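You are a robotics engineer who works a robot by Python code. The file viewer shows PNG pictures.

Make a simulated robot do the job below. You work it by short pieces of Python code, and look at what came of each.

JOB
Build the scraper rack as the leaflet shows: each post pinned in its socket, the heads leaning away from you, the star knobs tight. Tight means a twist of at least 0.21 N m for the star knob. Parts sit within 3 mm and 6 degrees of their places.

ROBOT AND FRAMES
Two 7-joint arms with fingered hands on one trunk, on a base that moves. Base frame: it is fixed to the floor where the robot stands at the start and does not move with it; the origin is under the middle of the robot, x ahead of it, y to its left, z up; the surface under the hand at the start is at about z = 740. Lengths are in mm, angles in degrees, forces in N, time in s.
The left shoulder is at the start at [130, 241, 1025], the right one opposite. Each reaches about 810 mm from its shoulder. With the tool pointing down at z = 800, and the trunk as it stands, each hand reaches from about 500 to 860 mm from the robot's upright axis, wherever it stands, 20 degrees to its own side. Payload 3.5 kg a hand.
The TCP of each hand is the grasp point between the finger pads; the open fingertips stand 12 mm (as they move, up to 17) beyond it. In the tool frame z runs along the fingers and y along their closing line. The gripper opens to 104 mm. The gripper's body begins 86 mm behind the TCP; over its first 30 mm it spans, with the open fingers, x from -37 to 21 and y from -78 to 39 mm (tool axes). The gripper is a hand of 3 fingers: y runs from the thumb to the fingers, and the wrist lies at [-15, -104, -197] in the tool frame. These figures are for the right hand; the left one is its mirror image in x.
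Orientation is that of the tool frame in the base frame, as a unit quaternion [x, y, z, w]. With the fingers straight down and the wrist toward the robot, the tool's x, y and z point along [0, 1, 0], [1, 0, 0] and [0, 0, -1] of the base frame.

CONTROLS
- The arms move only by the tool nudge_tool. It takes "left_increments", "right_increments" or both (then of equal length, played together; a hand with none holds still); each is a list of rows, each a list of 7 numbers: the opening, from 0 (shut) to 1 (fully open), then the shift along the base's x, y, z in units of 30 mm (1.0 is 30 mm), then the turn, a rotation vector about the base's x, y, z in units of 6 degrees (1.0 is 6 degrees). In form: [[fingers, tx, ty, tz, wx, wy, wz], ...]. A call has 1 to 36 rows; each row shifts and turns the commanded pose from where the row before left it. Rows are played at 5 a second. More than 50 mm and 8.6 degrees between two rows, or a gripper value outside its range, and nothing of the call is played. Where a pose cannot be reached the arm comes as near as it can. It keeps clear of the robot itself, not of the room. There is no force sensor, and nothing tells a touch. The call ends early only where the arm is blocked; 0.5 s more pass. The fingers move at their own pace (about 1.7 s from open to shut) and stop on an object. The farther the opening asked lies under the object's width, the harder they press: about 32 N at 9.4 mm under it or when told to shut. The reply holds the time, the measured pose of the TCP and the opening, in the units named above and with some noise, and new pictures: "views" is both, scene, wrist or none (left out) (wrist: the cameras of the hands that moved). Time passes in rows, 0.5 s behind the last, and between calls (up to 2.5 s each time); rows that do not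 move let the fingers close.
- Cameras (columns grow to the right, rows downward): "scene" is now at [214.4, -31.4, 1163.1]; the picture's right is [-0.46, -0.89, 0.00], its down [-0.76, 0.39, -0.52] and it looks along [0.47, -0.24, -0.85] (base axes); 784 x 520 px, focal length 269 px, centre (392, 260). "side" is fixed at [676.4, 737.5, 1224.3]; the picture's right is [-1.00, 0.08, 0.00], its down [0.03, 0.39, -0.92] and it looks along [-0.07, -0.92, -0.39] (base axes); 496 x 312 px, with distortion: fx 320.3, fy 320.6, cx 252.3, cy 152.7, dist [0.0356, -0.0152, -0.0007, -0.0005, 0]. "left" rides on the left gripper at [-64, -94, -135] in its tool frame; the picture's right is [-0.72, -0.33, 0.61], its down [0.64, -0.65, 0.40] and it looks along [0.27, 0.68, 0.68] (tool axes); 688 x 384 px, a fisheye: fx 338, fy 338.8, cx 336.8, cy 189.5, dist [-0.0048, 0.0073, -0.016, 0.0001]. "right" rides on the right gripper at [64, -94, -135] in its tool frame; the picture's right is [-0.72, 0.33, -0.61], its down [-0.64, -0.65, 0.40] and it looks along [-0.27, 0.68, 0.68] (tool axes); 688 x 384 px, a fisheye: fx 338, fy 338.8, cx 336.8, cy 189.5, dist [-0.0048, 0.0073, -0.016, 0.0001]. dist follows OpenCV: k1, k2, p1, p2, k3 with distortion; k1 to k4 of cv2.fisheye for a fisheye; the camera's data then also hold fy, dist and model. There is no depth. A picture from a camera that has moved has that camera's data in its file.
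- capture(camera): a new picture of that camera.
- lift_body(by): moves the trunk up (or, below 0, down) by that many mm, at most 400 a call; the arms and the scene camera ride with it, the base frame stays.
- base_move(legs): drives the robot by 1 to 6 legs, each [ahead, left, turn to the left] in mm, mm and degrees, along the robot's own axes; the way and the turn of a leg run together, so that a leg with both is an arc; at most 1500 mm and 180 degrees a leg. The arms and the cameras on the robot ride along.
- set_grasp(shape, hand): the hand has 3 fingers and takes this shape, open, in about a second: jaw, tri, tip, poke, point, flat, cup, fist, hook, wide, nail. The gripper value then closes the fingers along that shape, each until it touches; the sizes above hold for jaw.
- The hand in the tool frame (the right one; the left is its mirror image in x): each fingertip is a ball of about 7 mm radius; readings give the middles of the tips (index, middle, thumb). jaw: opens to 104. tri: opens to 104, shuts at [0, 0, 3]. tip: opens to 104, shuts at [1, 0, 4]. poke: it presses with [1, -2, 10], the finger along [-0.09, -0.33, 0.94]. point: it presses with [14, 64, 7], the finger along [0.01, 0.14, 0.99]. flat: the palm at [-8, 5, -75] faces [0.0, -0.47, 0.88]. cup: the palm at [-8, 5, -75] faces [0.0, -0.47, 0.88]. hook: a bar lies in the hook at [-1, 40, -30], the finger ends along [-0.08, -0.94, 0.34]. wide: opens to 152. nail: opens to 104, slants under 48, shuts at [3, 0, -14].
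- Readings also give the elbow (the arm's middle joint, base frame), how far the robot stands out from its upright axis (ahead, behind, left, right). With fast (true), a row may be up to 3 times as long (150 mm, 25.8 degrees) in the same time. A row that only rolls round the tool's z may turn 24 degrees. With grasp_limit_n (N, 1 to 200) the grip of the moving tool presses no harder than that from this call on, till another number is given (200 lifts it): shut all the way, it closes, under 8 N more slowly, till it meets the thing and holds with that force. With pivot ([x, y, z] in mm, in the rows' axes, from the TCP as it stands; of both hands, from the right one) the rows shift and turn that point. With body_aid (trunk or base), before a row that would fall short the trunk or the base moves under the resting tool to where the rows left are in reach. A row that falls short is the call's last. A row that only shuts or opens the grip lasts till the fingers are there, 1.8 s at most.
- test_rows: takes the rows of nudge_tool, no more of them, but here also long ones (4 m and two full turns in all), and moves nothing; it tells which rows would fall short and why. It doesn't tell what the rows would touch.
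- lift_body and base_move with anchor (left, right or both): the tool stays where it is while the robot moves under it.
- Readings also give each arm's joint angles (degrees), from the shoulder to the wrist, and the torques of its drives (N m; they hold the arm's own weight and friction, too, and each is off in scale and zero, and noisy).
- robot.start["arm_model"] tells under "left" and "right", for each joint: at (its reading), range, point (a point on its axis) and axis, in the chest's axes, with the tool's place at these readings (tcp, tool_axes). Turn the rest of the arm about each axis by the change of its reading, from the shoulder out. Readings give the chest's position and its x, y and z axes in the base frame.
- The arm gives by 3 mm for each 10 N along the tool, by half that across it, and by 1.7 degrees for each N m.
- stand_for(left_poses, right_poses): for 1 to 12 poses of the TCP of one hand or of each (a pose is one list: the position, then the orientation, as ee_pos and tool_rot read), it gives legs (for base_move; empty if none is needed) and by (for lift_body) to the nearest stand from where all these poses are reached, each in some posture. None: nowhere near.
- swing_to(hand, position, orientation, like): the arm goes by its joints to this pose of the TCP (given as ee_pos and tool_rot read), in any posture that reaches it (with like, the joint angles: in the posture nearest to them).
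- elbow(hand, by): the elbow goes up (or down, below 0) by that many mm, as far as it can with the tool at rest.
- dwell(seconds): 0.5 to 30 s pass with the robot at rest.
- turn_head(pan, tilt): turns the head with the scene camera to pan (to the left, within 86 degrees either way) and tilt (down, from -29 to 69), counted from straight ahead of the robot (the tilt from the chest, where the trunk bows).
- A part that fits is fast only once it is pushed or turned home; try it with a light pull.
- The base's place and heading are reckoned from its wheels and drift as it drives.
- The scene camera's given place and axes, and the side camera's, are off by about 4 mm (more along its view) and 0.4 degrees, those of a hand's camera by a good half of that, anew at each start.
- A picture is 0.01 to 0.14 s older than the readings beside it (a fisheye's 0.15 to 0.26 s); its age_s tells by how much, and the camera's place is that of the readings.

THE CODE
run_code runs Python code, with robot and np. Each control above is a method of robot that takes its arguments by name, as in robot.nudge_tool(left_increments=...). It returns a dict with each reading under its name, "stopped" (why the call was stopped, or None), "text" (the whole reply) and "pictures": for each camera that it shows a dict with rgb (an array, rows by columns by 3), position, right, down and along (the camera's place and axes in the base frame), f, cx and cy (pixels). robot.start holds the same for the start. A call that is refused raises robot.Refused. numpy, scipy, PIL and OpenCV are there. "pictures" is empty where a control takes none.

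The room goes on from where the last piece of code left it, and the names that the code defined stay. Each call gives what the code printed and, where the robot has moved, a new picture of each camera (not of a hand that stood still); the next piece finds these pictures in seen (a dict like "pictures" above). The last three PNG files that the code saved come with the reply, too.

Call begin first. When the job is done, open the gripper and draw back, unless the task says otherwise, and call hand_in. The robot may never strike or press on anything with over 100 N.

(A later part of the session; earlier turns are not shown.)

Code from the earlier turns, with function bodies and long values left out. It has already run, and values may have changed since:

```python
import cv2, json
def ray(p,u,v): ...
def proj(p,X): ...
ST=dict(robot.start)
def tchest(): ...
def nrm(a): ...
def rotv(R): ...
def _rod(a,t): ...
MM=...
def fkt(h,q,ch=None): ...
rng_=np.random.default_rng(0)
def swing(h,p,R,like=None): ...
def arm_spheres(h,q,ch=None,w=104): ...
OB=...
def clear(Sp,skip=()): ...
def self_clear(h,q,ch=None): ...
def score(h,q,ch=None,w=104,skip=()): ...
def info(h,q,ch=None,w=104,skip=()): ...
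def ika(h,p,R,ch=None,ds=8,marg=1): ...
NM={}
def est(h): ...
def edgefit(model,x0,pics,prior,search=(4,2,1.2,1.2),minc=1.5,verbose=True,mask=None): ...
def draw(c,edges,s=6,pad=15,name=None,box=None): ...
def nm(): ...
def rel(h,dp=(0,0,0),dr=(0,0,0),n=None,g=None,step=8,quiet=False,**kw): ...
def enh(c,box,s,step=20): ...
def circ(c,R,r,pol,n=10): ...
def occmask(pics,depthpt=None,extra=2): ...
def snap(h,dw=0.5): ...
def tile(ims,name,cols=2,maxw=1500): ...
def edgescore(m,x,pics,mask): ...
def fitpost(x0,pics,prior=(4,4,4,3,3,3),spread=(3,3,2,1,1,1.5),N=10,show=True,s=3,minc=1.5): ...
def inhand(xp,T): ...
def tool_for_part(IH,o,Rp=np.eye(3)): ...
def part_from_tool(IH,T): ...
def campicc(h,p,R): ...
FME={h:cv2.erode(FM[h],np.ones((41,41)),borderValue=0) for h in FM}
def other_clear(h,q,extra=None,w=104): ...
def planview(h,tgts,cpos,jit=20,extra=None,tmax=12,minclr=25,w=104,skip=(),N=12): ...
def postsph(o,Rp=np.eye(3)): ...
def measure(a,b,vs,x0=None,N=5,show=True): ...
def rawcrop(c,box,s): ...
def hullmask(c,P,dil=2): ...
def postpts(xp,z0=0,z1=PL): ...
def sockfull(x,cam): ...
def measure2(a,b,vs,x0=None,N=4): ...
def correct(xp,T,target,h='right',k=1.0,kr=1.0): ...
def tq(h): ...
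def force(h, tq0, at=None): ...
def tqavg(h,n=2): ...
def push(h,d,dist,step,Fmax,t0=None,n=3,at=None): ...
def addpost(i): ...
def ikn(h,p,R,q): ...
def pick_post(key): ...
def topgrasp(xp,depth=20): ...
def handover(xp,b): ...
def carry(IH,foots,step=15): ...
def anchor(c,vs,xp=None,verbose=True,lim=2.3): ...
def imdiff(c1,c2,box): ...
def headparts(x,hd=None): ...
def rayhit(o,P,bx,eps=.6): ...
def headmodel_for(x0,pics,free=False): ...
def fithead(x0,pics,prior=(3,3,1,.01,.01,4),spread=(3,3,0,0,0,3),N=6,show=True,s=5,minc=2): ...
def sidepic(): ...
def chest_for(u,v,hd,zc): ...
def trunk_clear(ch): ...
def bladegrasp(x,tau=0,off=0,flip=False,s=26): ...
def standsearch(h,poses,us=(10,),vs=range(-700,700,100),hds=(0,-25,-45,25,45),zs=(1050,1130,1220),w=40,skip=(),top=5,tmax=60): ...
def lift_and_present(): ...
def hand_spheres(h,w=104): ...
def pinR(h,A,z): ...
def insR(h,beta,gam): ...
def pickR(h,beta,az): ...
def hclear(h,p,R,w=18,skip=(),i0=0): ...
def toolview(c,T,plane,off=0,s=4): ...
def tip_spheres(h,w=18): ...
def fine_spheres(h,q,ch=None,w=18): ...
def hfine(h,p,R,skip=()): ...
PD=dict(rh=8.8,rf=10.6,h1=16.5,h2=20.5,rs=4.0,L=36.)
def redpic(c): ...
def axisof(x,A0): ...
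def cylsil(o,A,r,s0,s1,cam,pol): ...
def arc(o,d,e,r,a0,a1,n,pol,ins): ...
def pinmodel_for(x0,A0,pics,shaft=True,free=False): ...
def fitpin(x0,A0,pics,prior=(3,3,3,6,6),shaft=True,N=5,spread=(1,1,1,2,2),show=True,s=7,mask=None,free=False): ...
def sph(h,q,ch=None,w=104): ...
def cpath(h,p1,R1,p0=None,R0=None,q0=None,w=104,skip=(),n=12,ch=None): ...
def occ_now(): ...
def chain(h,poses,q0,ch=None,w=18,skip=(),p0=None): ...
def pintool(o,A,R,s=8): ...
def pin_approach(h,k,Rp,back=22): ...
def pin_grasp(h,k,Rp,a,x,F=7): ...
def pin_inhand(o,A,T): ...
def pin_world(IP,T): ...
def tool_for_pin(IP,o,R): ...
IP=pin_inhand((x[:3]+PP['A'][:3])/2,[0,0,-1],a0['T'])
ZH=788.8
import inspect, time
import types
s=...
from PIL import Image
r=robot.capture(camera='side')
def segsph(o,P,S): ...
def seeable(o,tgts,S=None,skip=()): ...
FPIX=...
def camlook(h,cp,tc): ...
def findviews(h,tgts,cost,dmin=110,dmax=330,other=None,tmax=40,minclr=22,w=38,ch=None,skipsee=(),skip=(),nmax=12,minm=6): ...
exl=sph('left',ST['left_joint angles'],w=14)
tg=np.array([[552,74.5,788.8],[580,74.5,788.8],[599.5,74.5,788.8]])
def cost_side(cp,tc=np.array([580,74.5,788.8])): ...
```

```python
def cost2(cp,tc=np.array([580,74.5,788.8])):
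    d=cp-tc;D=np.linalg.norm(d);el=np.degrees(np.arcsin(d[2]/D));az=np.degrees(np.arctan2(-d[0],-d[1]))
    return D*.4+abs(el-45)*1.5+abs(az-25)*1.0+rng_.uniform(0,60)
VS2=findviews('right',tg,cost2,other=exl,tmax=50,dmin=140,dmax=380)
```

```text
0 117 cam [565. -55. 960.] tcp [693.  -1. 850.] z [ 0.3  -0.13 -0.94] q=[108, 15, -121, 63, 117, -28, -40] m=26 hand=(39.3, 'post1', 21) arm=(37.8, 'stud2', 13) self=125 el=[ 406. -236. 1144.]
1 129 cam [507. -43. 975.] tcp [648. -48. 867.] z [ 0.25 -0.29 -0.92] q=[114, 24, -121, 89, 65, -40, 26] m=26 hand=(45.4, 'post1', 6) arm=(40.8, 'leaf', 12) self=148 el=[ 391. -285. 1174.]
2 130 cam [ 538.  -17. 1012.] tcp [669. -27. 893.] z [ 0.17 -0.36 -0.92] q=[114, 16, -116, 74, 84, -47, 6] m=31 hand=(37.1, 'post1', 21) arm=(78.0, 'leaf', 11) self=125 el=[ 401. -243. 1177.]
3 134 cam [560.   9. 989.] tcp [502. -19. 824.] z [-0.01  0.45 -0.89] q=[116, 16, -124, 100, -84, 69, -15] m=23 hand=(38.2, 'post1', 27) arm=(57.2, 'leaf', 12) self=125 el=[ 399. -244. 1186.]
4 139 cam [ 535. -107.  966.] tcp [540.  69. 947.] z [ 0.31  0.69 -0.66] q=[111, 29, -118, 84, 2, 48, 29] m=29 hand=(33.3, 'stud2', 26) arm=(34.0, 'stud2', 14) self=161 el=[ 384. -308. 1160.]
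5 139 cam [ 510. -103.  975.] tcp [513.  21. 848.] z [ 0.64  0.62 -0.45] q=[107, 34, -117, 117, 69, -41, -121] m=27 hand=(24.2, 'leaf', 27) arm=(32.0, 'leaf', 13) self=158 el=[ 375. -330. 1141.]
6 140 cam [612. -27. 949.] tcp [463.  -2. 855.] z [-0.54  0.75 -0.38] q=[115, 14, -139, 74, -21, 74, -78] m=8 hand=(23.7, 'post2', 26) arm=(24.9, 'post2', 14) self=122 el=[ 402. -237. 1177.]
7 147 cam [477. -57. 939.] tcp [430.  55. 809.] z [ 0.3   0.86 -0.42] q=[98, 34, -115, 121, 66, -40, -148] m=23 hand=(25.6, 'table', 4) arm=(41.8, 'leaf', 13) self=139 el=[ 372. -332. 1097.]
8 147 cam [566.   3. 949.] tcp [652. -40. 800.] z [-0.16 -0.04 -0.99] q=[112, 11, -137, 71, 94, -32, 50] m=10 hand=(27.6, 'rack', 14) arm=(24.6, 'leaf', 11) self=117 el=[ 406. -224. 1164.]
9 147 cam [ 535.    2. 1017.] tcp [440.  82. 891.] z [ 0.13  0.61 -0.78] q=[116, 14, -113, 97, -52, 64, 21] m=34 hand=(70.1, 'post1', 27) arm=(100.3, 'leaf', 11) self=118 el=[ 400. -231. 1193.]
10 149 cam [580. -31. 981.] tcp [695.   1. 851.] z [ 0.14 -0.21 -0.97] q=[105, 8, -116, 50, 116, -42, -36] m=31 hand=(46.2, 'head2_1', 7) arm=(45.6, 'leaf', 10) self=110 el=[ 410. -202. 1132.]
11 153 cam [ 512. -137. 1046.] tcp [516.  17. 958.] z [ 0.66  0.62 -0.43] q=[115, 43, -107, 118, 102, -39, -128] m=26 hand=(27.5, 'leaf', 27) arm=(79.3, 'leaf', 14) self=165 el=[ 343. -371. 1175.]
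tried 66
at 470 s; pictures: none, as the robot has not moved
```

```python
def jclear(h,q0,q1,other=None,w=38,skip=(),n=None):
    n=n or max(6,int(np.abs(np.array(q1)-q0).max()/4));m=(1e9,)
    for t in np.linspace(0,1,n):
        q=q0+(np.array(q1)-q0)*t;A=arm_spheres(h,q,None,w);c=clear(A,skip)
        if other is not None:
            o=(np.linalg.norm(A[:,None,:3]-other[None,:,:3],axis=2)-A[:,None,3]-other[None,:,3]).min()
            if o<c[0]:c=(round(o,1),'other',0)
        s=self_clear(h,q)
        if s+15<c[0]:c=(round(s+15,1),'self',0)
        m=min(m,c,key=lambda x:x[0])
    return m
qr=np.array(ST['right_joint angles']);print(qr)
for i,v in enumerate(VS2):print(i,jclear('right',qr,v[4],exl), [ (j,jclear('right',v[4],VS2[j][4],exl)[0]) for j in (1,2,4,9)])
```

```text
[  95.9   57.7  -42.   122.4   80.6 -105.3   46.9]
0 (-11.2, 'post1', 4) [(1, 34.6), (2, 31.6), (4, -14.2), (9, -15.7)]
1 (39.6, 'post1', 6) [(1, 40.8), (2, 37.1), (4, -13.3), (9, -21.2)]
2 (23.3, 'post1', 6) [(1, 37.1), (2, 37.1), (4, -10.7), (9, 4.3)]
3 (np.float64(-1.5), 'other', 0) [(1, -25.1), (2, np.float64(-20.5)), (4, np.float64(10.5)), (9, np.float64(4.4))]
4 (-7.6, 'stud1', 14) [(1, -13.3), (2, -10.7), (4, 33.3), (9, np.float64(19.0))]
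5 (-15.6, 'leaf', 27) [(1, -2.8), (2, 13.1), (4, -14.8), (9, np.float64(-19.1))]
6 (np.float64(-15.9), 'other', 0) [(1, -18.8), (2, -31.5), (4, np.float64(2.9)), (9, np.float64(13.5))]
7 (-14.6, 'leaf', 27) [(1, 3.2), (2, 3.3), (4, np.float64(-17.8)), (9, np.float64(-16.9))]
8 (23.9, 'rack', 0) [(1, 24.6), (2, 24.6), (4, -14.3), (9, -33.5)]
9 (np.float64(23.0), 'other', 0) [(1, -21.2), (2, 4.3), (4, np.float64(19.0)), (9, np.float64(23.0))]
10 (-0.4, 'post1', 4) [(1, 40.8), (2, 37.1), (4, -14.4), (9, np.float64(0.3))]
11 (27.4, 'leaf', 27) [(1, -22.4), (2, 0.0), (4, -10.5), (9, np.float64(23.0))]
at 470 s; pictures: none, as the robot has not moved
```

```python
def jmove(h,q1,other=None,minclr=20,w=38,skip=(),dq=40):
    q0=np.array(ST[h+'_joint angles']);q1=np.array(q1,float);c=jclear(h,q0,q1,other,w,skip);print('jpath',c)
    if c[0]<minclr:raise RuntimeError('jpath')
    n=int(np.ceil(np.abs(q1-q0).max()/dq))
    for i in range(1,n+1):
        q=q0+(q1-q0)*i/n;p,R=fkt(h,q)[:2];r=swing(h,p,R,like=q)
        dv=np.abs(np.array(ST[h+'_joint angles'])-q).max()
        if r['stopped'] or dv>12:print('STOP',r['stopped'],dv,ST[h+'_joint angles']);raise RuntimeError('swing')
    print(h[0],'at',est(h)[0].round(1),'q',np.round(ST[h+'_joint angles']).astype(int).tolist())
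jmove('right',VS2[1][4],exl)
b1=snap('right');a1=snap('left')
print(a1['T'][0],a1['w'])
uv=proj(b1,tg);print(uv)
x0,y0=uv.mean(0).astype(int)
tile([Image.fromarray(b1['rgb']),rawcrop(b1,(x0-70,y0-55,x0+70,y0+55),7)],nm(),cols=1)
```

```text
jpath (39.6, 'post1', 6)
r at [647.  -45.  866.9] q [110, 26, -116, 89, 63, -43, 24]
[536.09  74.87 791.2 ] 13.0
[[130.11  37.82]
 [167.46  52.96]
 [191.87  63.24]]
Traceback (most recent call last):
  File "code108", line 15, in <module>
    tile([Image.fromarray(b1['rgb']),rawcrop(b1,(x0-70,y0-55,x0+70,y0+55),7)],nm(),cols=1)
    ~~~~^^^^^^^^^^^^^^^^^^^^^^^^^^^^^^^^^^^^^^^^^^^^^^^^^^^^^^^^^^^^^^^^^^^^^^^^^^^^^^^^^^
  File "code44", line 3, in tile
    H=max(i.shape[0] for i in ims);W=max(i.shape[1] for i in ims)
  File "code44", line 3, in <genexpr>
    H=max(i.shape[0] for i in ims);W=max(i.shape[1] for i in ims)
          ^^^^^^^
AttributeError: 'Image' object has no attribute 'shape'. Did you mean: 'save'?
at 474 s; pictures: scene, right, side
```

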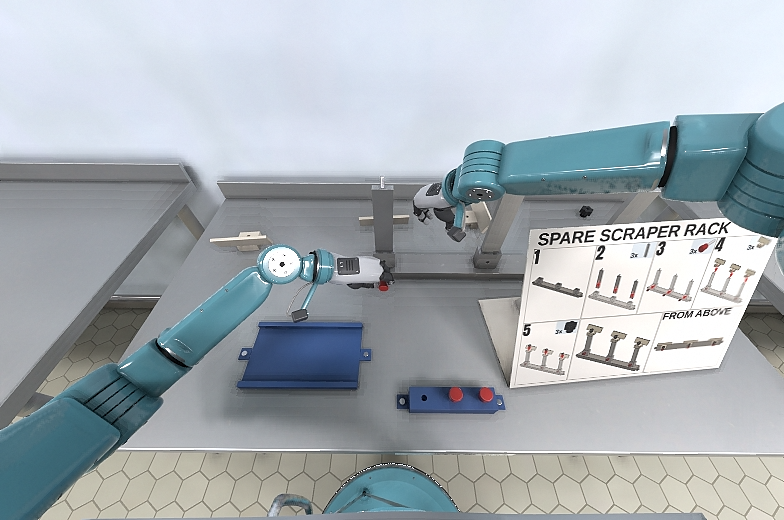

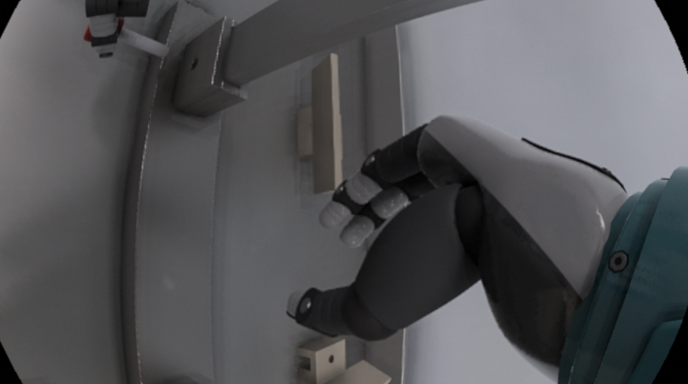

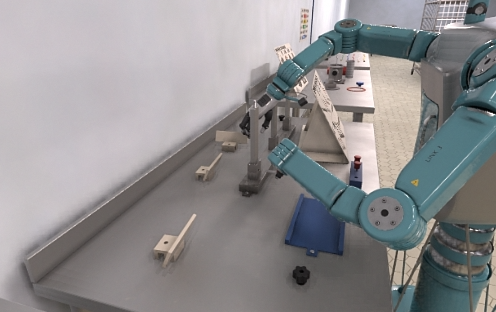

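```python
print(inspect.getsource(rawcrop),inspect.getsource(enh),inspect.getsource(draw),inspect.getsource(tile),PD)
def mark(c,pts,box,s=8,segs=(),gain=True):
    x0,y0,x1,y1=[int(t) for t in box];x0=max(x0,0);y0=max(y0,0);x1=min(x1,c['rgb'].shape[1]);y1=min(y1,c['rgb'].shape[0])
    im=c['rgb'][y0:y1,x0:x1].astype(np.float32)
    if gain:lo,hi=np.percentile(im,[.5,99.7]);im=np.clip((im-lo)/(hi-lo),0,1)**.85*255
    im=cv2.resize(im,None,fx=s,fy=s,interpolation=cv2.INTER_CUBIC).clip(0,255).astype(np.uint8).copy()
    T_=lambda P:((proj(c,np.atleast_2d(np.array(P,float)))-[x0,y0]+.5)*s-.5)
    if len(pts):
        for u in T_(pts):cv2.circle(im,(int(round(u[0])),int(round(u[1]))),2,(0,255,0),-1)
    for P in segs:cv2.polylines(im,[np.round(T_(P)).astype(np.int32)],False,(255,255,0),1)
    return im
def ringu(u,v,z,r,n=24):t=np.linspace(0,2*np.pi,n+1);return np.c_[np.full(n+1,u),v+r*np.cos(t),z+r*np.sin(t)]
b1a=anchor(b1,74.5)
o,A=pin_world(IP,a1['T']);print(o,A)
tile([mark(b1a,[],(70,0,250,120),8),mark(b1a,[o,o+A*36],(70,0,250,120),8,segs=[ringu(600.75,74.5,788.8,4.5),[o,o+A*56]])],nm(),cols=1)
```

```text
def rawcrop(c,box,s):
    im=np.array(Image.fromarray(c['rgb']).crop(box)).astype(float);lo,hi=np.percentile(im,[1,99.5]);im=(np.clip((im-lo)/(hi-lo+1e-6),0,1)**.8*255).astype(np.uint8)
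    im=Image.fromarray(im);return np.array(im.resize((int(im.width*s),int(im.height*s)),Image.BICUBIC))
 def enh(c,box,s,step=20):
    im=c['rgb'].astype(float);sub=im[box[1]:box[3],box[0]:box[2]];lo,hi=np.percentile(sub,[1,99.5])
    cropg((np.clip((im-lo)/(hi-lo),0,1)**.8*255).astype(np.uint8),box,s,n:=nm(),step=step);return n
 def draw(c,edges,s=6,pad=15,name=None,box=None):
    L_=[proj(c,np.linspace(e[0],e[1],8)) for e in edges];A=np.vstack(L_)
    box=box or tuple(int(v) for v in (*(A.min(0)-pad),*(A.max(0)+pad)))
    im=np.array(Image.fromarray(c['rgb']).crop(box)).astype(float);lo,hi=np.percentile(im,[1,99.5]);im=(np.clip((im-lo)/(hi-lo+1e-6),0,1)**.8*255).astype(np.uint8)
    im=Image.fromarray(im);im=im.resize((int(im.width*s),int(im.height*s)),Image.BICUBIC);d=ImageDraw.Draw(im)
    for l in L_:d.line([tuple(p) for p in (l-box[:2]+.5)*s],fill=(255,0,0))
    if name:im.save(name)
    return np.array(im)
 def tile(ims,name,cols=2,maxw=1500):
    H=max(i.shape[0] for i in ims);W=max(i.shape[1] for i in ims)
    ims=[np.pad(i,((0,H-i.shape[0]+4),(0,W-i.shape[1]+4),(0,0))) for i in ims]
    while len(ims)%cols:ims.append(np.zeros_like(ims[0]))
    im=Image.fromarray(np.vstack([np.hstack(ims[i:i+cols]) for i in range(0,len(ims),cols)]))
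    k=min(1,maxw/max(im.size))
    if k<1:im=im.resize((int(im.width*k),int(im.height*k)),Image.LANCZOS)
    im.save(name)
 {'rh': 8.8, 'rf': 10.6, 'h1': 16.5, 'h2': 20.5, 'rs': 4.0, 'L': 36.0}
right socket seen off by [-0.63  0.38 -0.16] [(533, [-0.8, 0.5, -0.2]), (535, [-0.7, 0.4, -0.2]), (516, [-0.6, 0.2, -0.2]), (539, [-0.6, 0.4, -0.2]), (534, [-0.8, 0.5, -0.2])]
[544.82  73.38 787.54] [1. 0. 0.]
at 474 s; pictures: p0058.png
```

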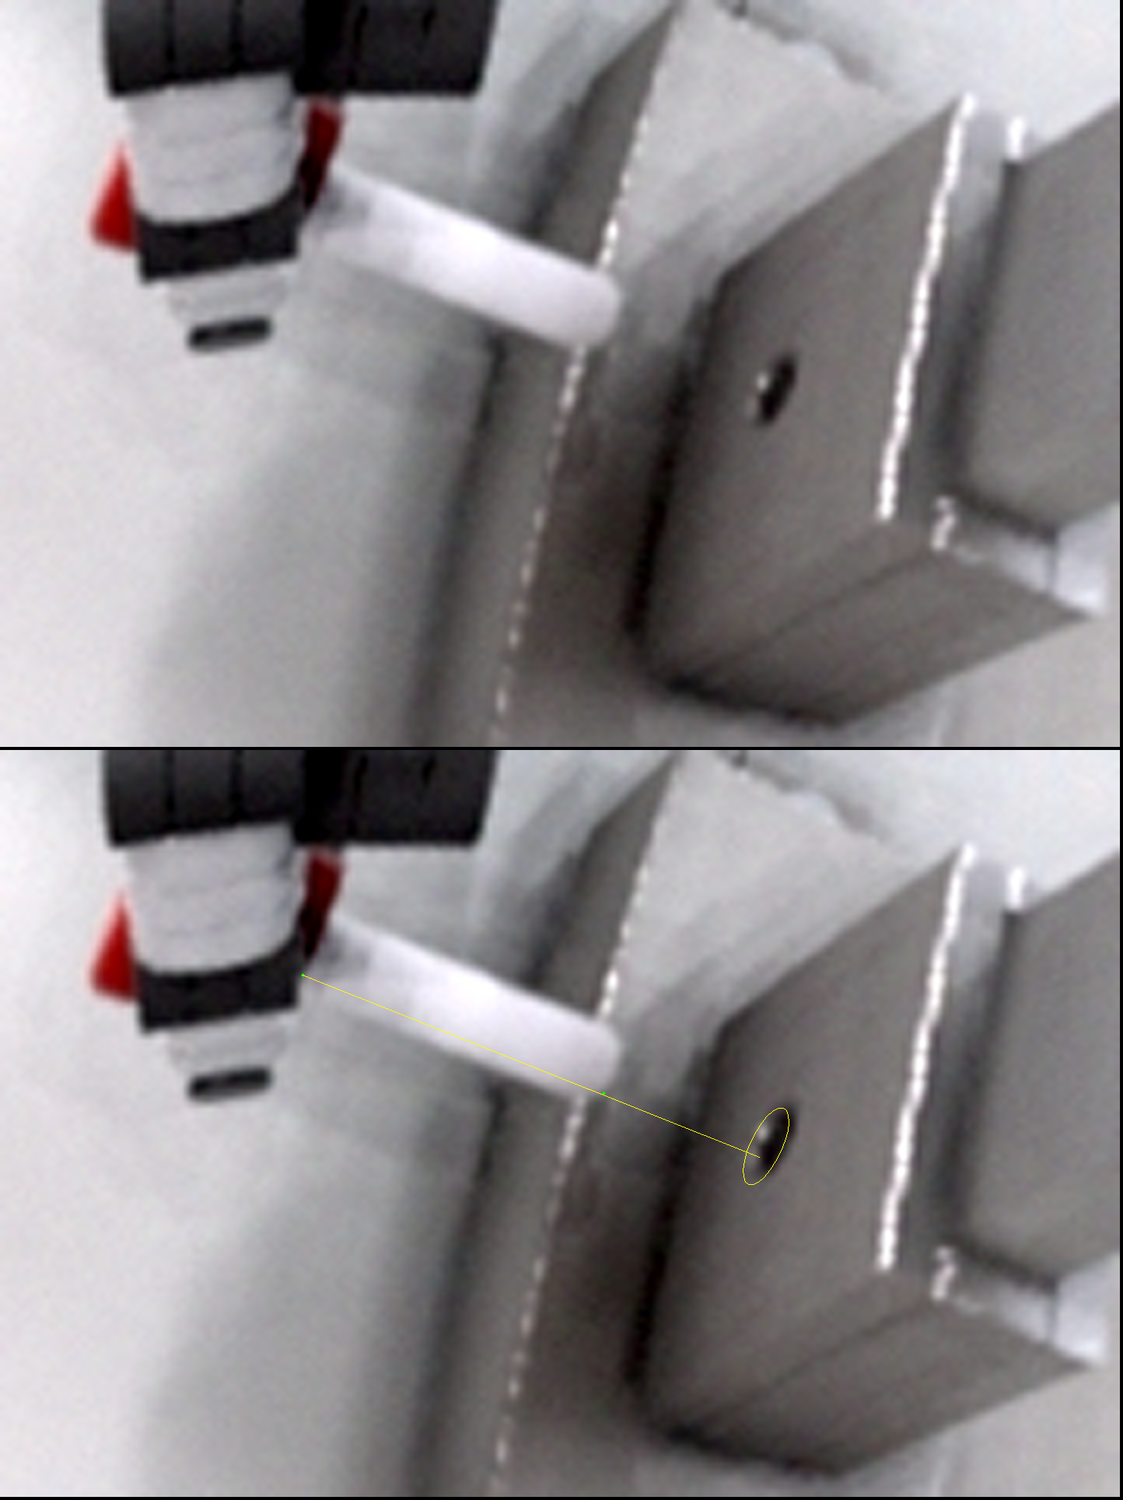

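```python
def localviews(h,tgts,cost,other=None,sig=22,tmax=20,minclr=20,w=38,q0=None,skipsee=(),skip=(),top=3,er=20,minm=6):
    tgts=np.atleast_2d(np.array(tgts,float));q0=np.array(ST[h+'_joint angles']) if q0 is None else np.array(q0,float);t0=time.time()
    FM=cv2.erode(FME[h].astype(np.uint8),np.ones((er+1,er+1),np.uint8),borderValue=0)>0
    lo=MM[h]['rng'][:,0]+minm;hi=MM[h]['rng'][:,1]-minm;ch=tchest();pool=[];bestc=1e9
    def ev(q,thr):
        p,R=fkt(h,q,ch)[:2];c=campicc(h,p,R);cs=cost(c['position'])+.03*np.abs(q-q0).sum()
        if cs>thr:return None
        if ((tgts-c['position'])@c['along']).min()<20:return None
        uv=proj(c,tgts).round().astype(int)
        if uv.min()<0 or uv[:,0].max()>687 or uv[:,1].max()>383 or not FM[uv[:,1],uv[:,0]].all():return None
        cs+=.03*np.linalg.norm(uv.mean(0)-[337,190])
        if cs>thr or not seeable(c['position'],tgts,other,skipsee):return None
        if jclear(h,q,q,other,w,skip,n=1)[0]<minclr or jclear(h,q0,q,other,w,skip,n=7)[0]<minclr:return None
        return cs,q,c['position'],uv.mean(0)
    while time.time()-t0<tmax:
        if pool and rng_.random()<.7:q=pool[rng_.integers(len(pool))][1]+rng_.normal(size=7)*rng_.choice([1.5,4,9])
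        else:q=q0+rng_.normal(size=7)*sig*np.array([.6,.6,1,1,1.5,1.5,1.5])
        q=np.clip(q,lo,hi)
        if q[1]>100:continue
        r=ev(q,pool[-1][0] if len(pool)>=8 else 1e9)
        if r:pool.append(r);pool.sort(key=lambda t:t[0]);pool=pool[:8]
    for r in pool[:top]:print(round(r[0]),'cam',r[2].round(),'uv',r[3].round(),np.round(r[1]).astype(int).tolist(),jclear(h,q0,r[1],other,w,skip))
    return [r[1] for r in pool]
def dircost(tc,d,kd=.3,ka=2):
    tc=np.array(tc,float);d=nrm(d)
    return lambda cp:kd*max(np.linalg.norm(cp-tc),110)+ka*np.degrees(np.arccos(np.clip(nrm(cp-tc)@d,-1,1)))
Q_low=localviews('right',tg,dircost([585,74.5,788.8],[-.45,-.85,.3]),exl)
Q_top=localviews('right',tg,dircost([585,74.5,788.8],[-.3,0,1]),exl)
```

```text
129 cam [477. -47. 941.] uv [262.  65.] [115, 21, -129, 94, 60, -32, 27] (20.6, 'leaf', 41)
133 cam [505. -44. 946.] uv [187.  57.] [114, 21, -129, 88, 60, -28, 32] (21.2, 'leaf', 41)
133 cam [488. -37. 945.] uv [217.  65.] [113, 22, -126, 92, 56, -34, 33] (20.2, 'post1', 6)
67 cam [533.  66. 959.] uv [201. 131.] [111, 6, -126, 72, 93, -58, 54] (21.6, 'rack', 0)
70 cam [544.  62. 955.] uv [175. 158.] [108, 6, -125, 69, 90, -54, 49] (20.0, 'rack', 0)
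71 cam [539.  64. 967.] uv [198. 152.] [110, 8, -125, 73, 93, -57, 56] (24.8, 'rack', 0)
at 474 s; pictures: none, as the robot has not moved
```

```python
jmove('right',Q_top[2],exl,minclr=18);b2=snap('right')
jmove('right',VS2[1][4],exl,minclr=18)
q=np.array(ST['right_joint angles']);q=q+(Q_low[0]-q)*.85
jmove('right',q,exl,minclr=18);b3=snap('right')
def boxof(c,P,pad):
    uv=proj(c,np.array(P,float));return (*(uv.min(0)-pad).astype(int),*(uv.max(0)+pad).astype(int))
b2a=anchor(b2,74.5);b3a=anchor(b3,74.5)
ims=[]
for c in(b2a,b3a):
    bx=boxof(c,[[525,74.5,789],[625,74.5,816],[600,48,816],[600,100,767]],8);ims.append(mark(c,[o,o+A*36],bx,6,segs=[ringu(600.75,74.5,788.8,4.5),[o,o+A*56]]))
tile(ims,nm(),cols=1)
```

```text
jpath (24.8, 'rack', 0)
r at [588.5  -7.4 812.7] q [107, 10, -119, 73, 88, -61, 56]
jpath (25.5, 'rack', 0)
r at [647.7 -47.4 869.7] q [114, 24, -121, 89, 65, -40, 26]
jpath (23.1, 'leaf', 41)
r at [622.3 -33.2 837.8] q [112, 23, -123, 93, 60, -37, 24]
right socket seen off by [ 0.36 -0.42  0.16] [(500, [0.4, -0.5, 0.2]), (502, [0.4, -0.4, 0.2]), (500, [0.4, -0.6, 0.2]), (500, [0.4, -0.6, 0.1]), (502, [0.4, -0.5, 0.2]), (500, [0.4, -0.5, 0.1])]
right socket seen off by [-0.58  0.37 -0.26] [(568, [-0.6, 0.4, -0.3]), (566, [-0.6, 0.4, -0.3]), (566, [-0.6, 0.4, -0.3]), (565, [-0.5, 0.2, -0.3]), (569, [-0.6, 0.4, -0.3]), (569, [-0.6, 0.4, -0.3])]
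at 479 s; pictures: scene, right, side, p0059.png
```

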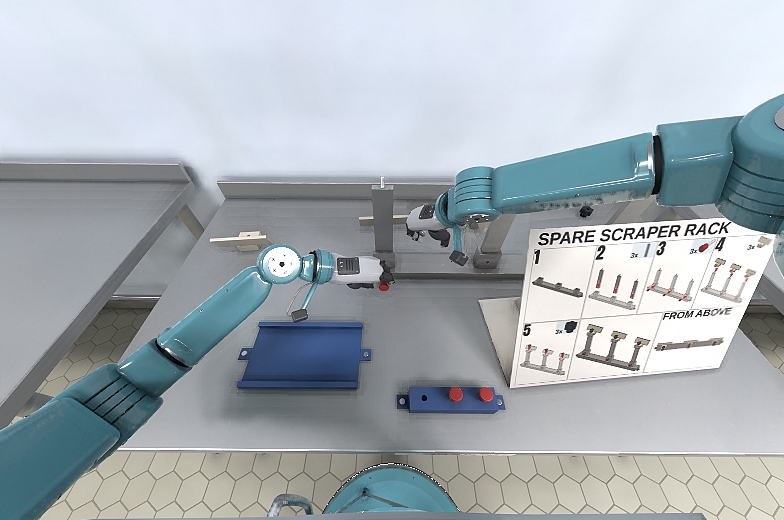

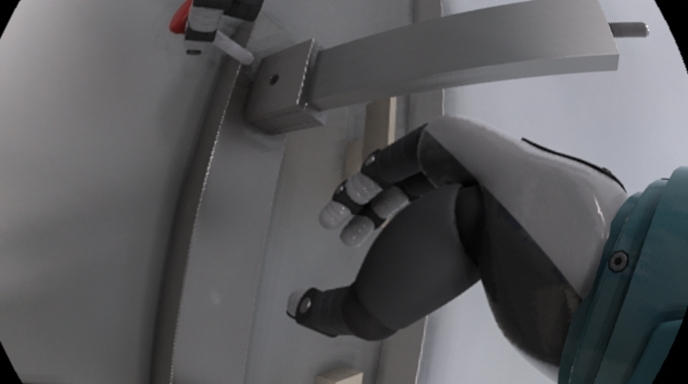

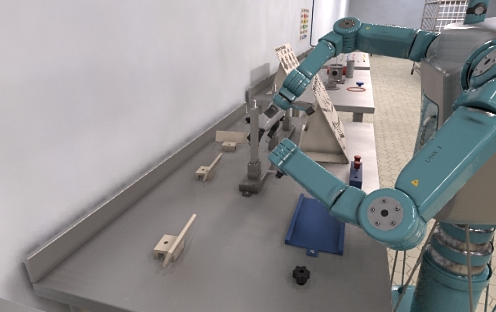

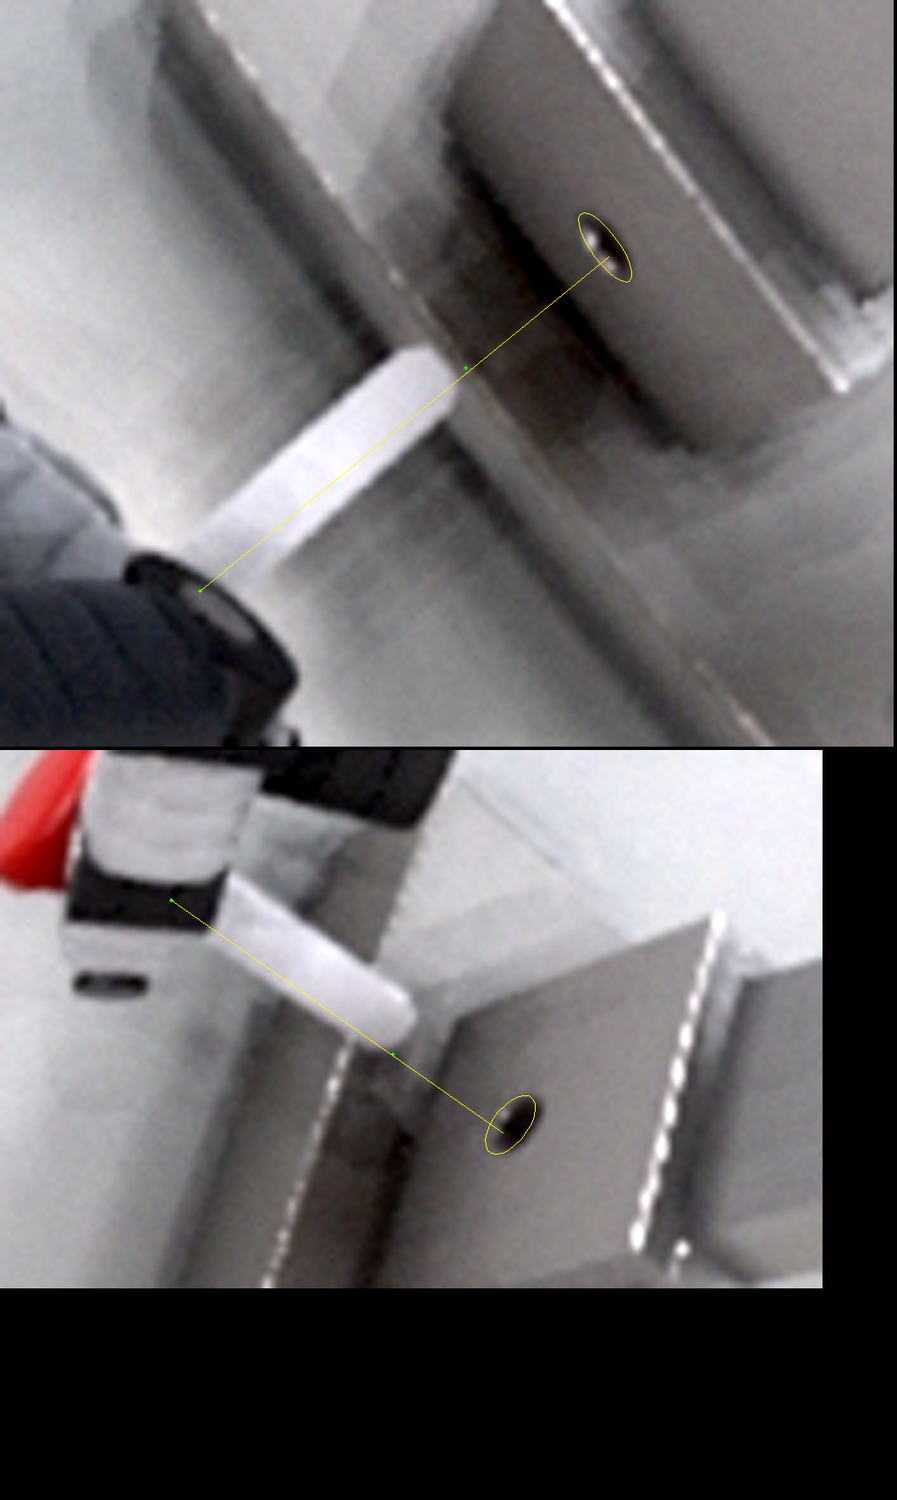

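```python
def shaftmodel(pics,ln=(22,3)):
    def m(x,ci):
        tip=np.array(x[:3]);A=nrm([1,x[3]/57.3,x[4]/57.3]);cam=pics[ci]['position']
        E,d,e=cylsil(tip,A,x[5],-ln[0],-ln[1],cam,1)
        return E+arc(tip,d,e,x[5]-1.2,-50,50,2,1,tip-A*5)
    return m
def fitshaft(tip0,pics,N=8,ln=(22,3),prior=(3,3,3,4,4,.3),spread=1.5,show=True,ang=(0,0)):
    m=shaftmodel(pics,ln);bs=[];x0=np.r_[tip0,ang,4.05];al=lambda ci,u:True
    for k in range(N):
        xs=x0.copy();xs[:3]+=rng_.normal(size=3)*spread*(k>0)
        try:x=edgefit(m,xs,pics,prior,search=(5,3,1.5,1.2),minc=3,verbose=False)
        except Exception as e:continue
        bs.append((edgescore(m,x,pics,al),x))
    bs.sort(key=lambda t:-t[0]);x=edgefit(m,bs[0][1],pics,prior,search=(1.5,1.2),minc=3)
    return x,m
def holemodel(x,ci):return circ(np.array([600.75,x[0],x[1]]),np.eye(3),x[2],-1,12)
def fithole(vs,pics):return edgefit(holemodel,[vs,ZH,4.2],pics,[1.5,1.5,.5],search=(2,1.5,1.2),minc=2)
P3=[b1a,b2a,b3a]
xs,ms=fitshaft([579,75.5,790],P3);xh=fithole(74.5,P3)
tile([draw(c,ms(xs,i)+holemodel(xh,i),s=8,pad=12) for i,c in enumerate(P3)],nm(),cols=2)
for c in P3:fithole(74.5,[c])
```

```text
fit [578.35  75.   790.23   1.68  -1.04   4.03] sd [0.1  0.1  0.22 0.43 0.94 0.02] n 64 med 0.08
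fit [ 74.12 791.01   3.77] sd [0.08 0.09 0.06] n 34 med 0.25
fit [ 74.16 791.34   3.73] sd [0.15 0.17 0.1 ] n 12 med 0.26
fit [ 74.29 791.     3.58] sd [0.11 0.17 0.1 ] n 11 med 0.14
fit [ 73.96 790.8    3.96] sd [0.12 0.13 0.08] n 12 med 0.17
at 479 s; pictures: p0060.png
```

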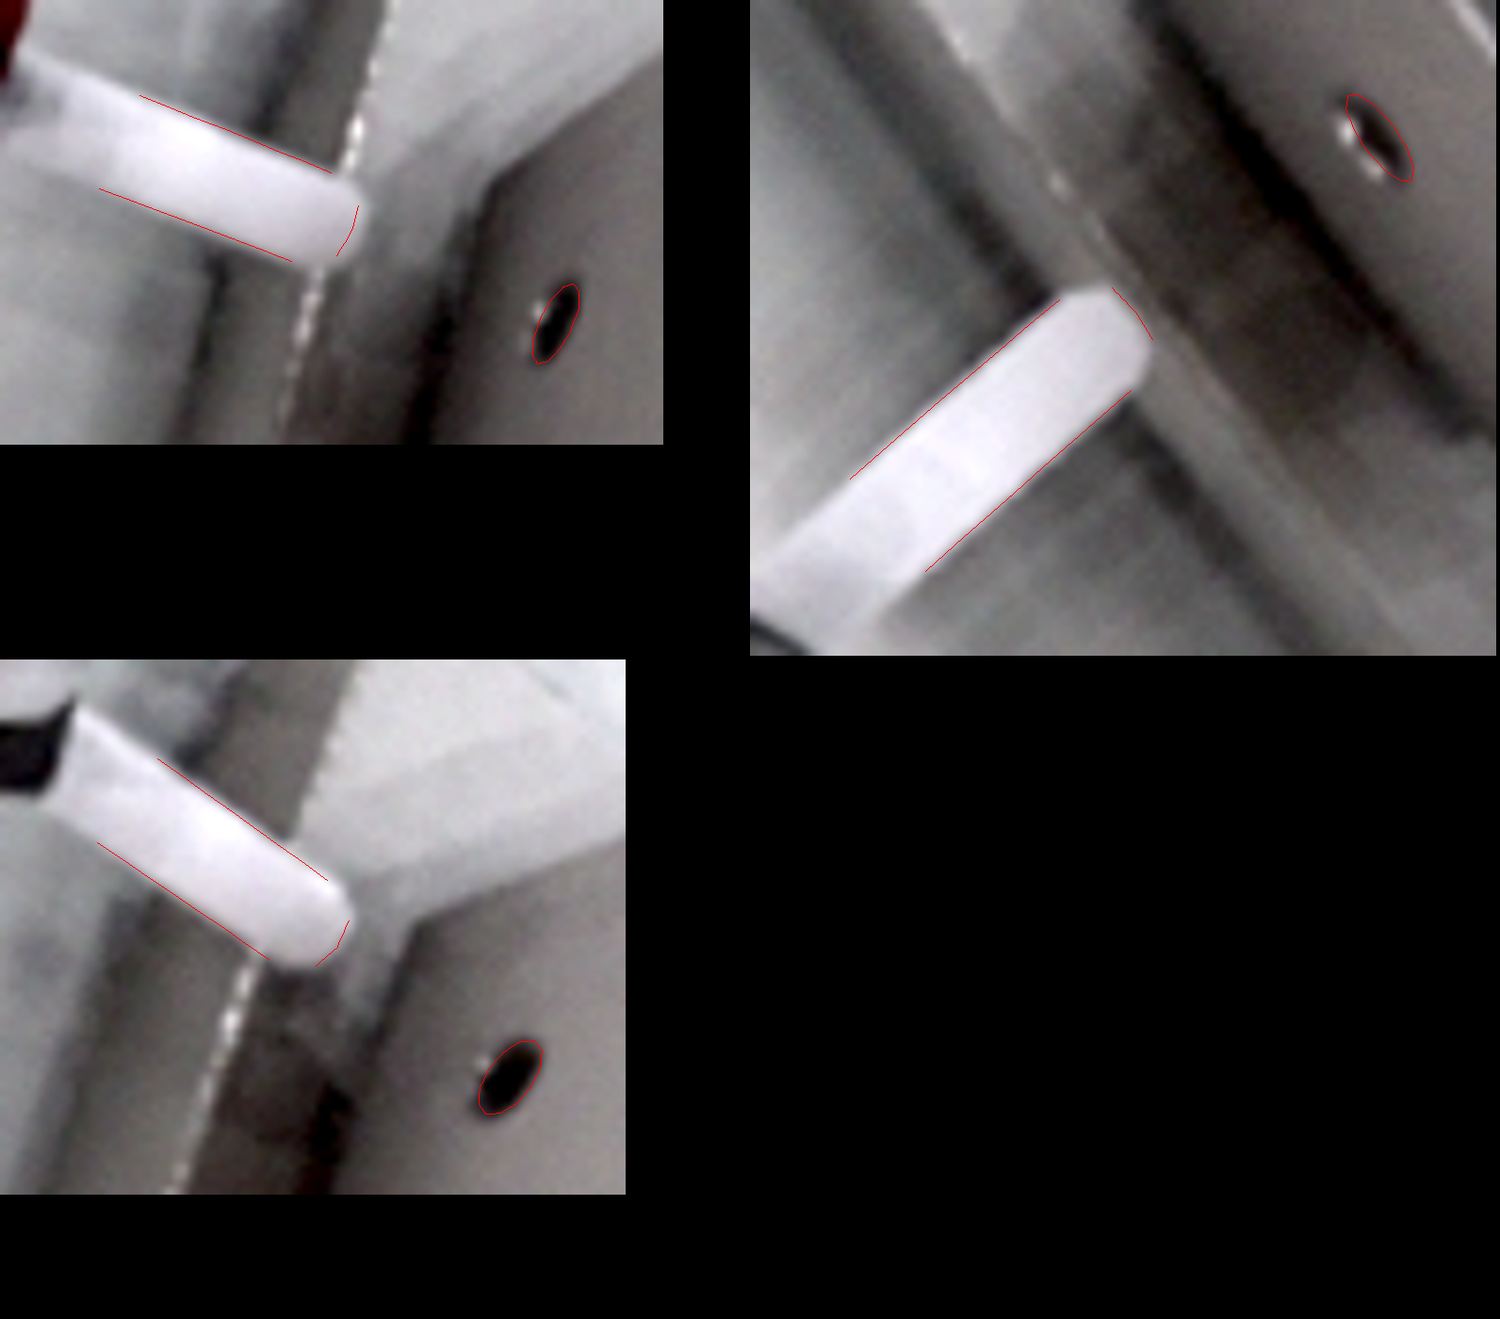

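```python
PD['L']=33.5
def pinfix(h,xs,tip,k=1.0):
    A=nrm([1,xs[3]/57.3,xs[4]/57.3]);dr=np.degrees(np.cross(A,[1,0,0]))*k
    rel(h,np.array(tip)-xs[:3],dr,step=4,pivot=xs[:3]-est(h)[0])
pinfix('left',xs,[597,74.3,789.3],.85)
b4=anchor(snap('right'),74.5)
x4,m4=fitshaft([597,74.3,789.3],[b4],prior=(1,1,1,1,1,.1),spread=.5)
bx=boxof(b4,[[545,74.5,789],[625,74.5,816],[600,48,816],[600,100,767]],8)
tile([mark(b4,[],bx,8),mark(b4,[],bx,8,segs=[ringu(600.75,74.3,789.3,4.3),[[560,74.3,789.3],[600.75,74.3,789.3]]])],nm(),cols=1)
```

```text
l at [554.1  75.3 789.5] w 15.5 tq [11.15, 0.15, 4.46, 4.53, 0.56, 0.49, 0.11]
right socket seen off by [-0.64  0.21 -0.47] [(517, [-0.7, 0.3, -0.5]), (516, [-0.7, 0.3, -0.5]), (517, [-0.7, 0.3, -0.5]), (518, [-0.6, 0.2, -0.5]), (516, [-0.7, 0.3, -0.5]), (518, [-0.6, 0.2, -0.5])]
fit [598.05  72.76 788.57  -1.97  -1.67   4.06] sd [0.52 0.52 0.69 0.75 0.85 0.05] n 18 med 0.12
at 481 s; pictures: scene, left, side, p0061.png
```

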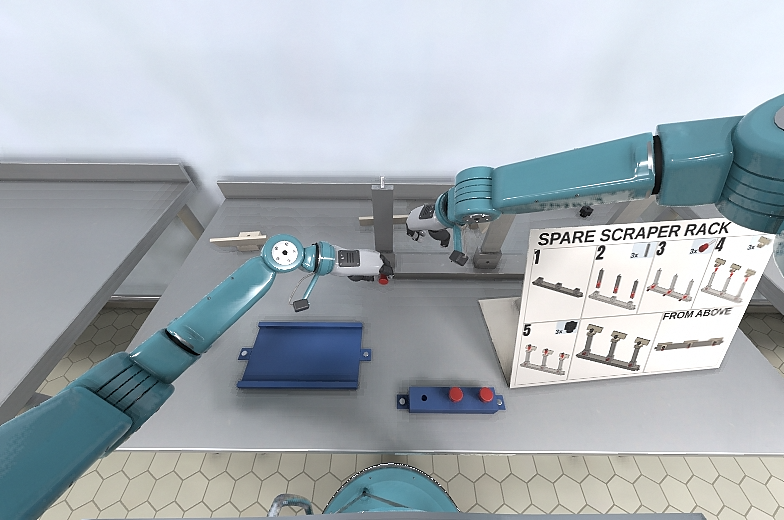

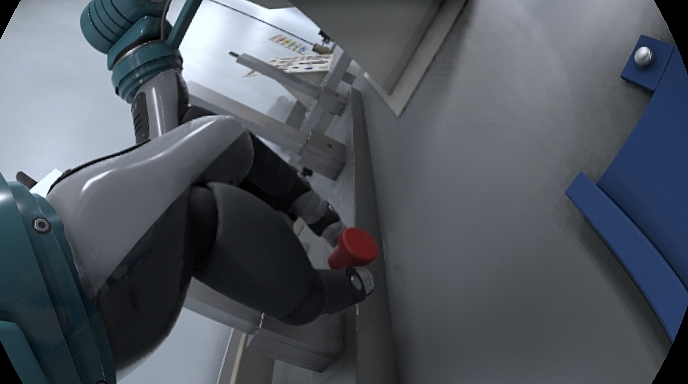

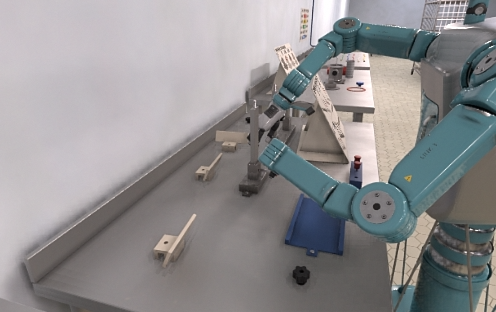

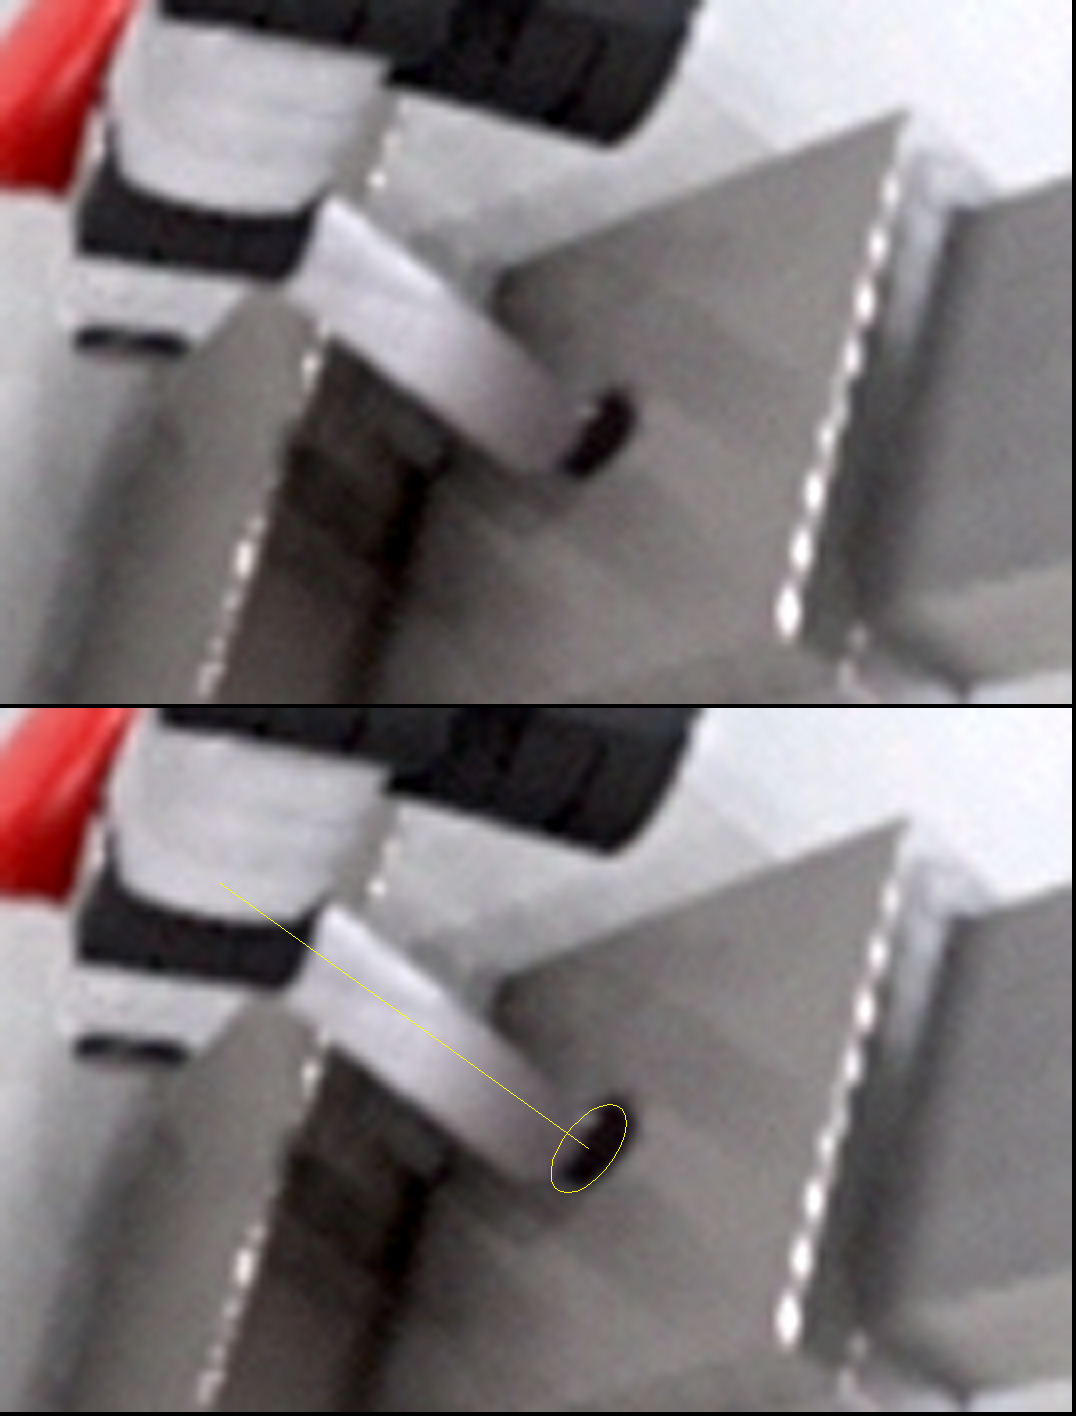

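```python
a2=snap('left');b5=anchor(snap('right'),74.5)
bx=(305,200,400,305)
tile([rawcrop(a1,bx,7),rawcrop(a2,bx,7)],nm())
print(a1['tips'],a2['tips'],a1['w'],a2['w'],a2['T'][0])
print(rotv(a2['T'][1]@a1['T'][1].T))
x5,m5=fitshaft([597,74.3,789.3],[b5],prior=(.3,1,1,2,2,.1),spread=.5,ln=(24,8))
tile([draw(b5,m5(x5,0),s=12,pad=18)],nm(),cols=1)
```

```text
right socket seen off by [-0.67  0.28 -0.43] [(508, [-0.7, 0.3, -0.4]), (507, [-0.7, 0.3, -0.4]), (507, [-0.7, 0.3, -0.4]), (508, [-0.7, 0.3, -0.4]), (508, [-0.7, 0.3, -0.4]), (508, [-0.7, 0.3, -0.4])]
[[ -0.3  13.1   4.2]
 [  8.7  -1.  -59.2]
 [  0.3 -15.    3.1]] [[ -1.6  13.6   3.7]
 [  8.7  -1.  -59.2]
 [ -0.7 -15.2   3.3]] 13.0 14.6 [554.79  75.37 790.14]
[-0.11 -0.49 -1.59]
fit [597.24  72.21 789.69  -0.68  -1.22   4.05] sd [0.27 0.35 0.43 1.33 1.62 0.05] n 16 med 0.11
at 482 s; pictures: scene, side, p0062.png, p0063.png
```

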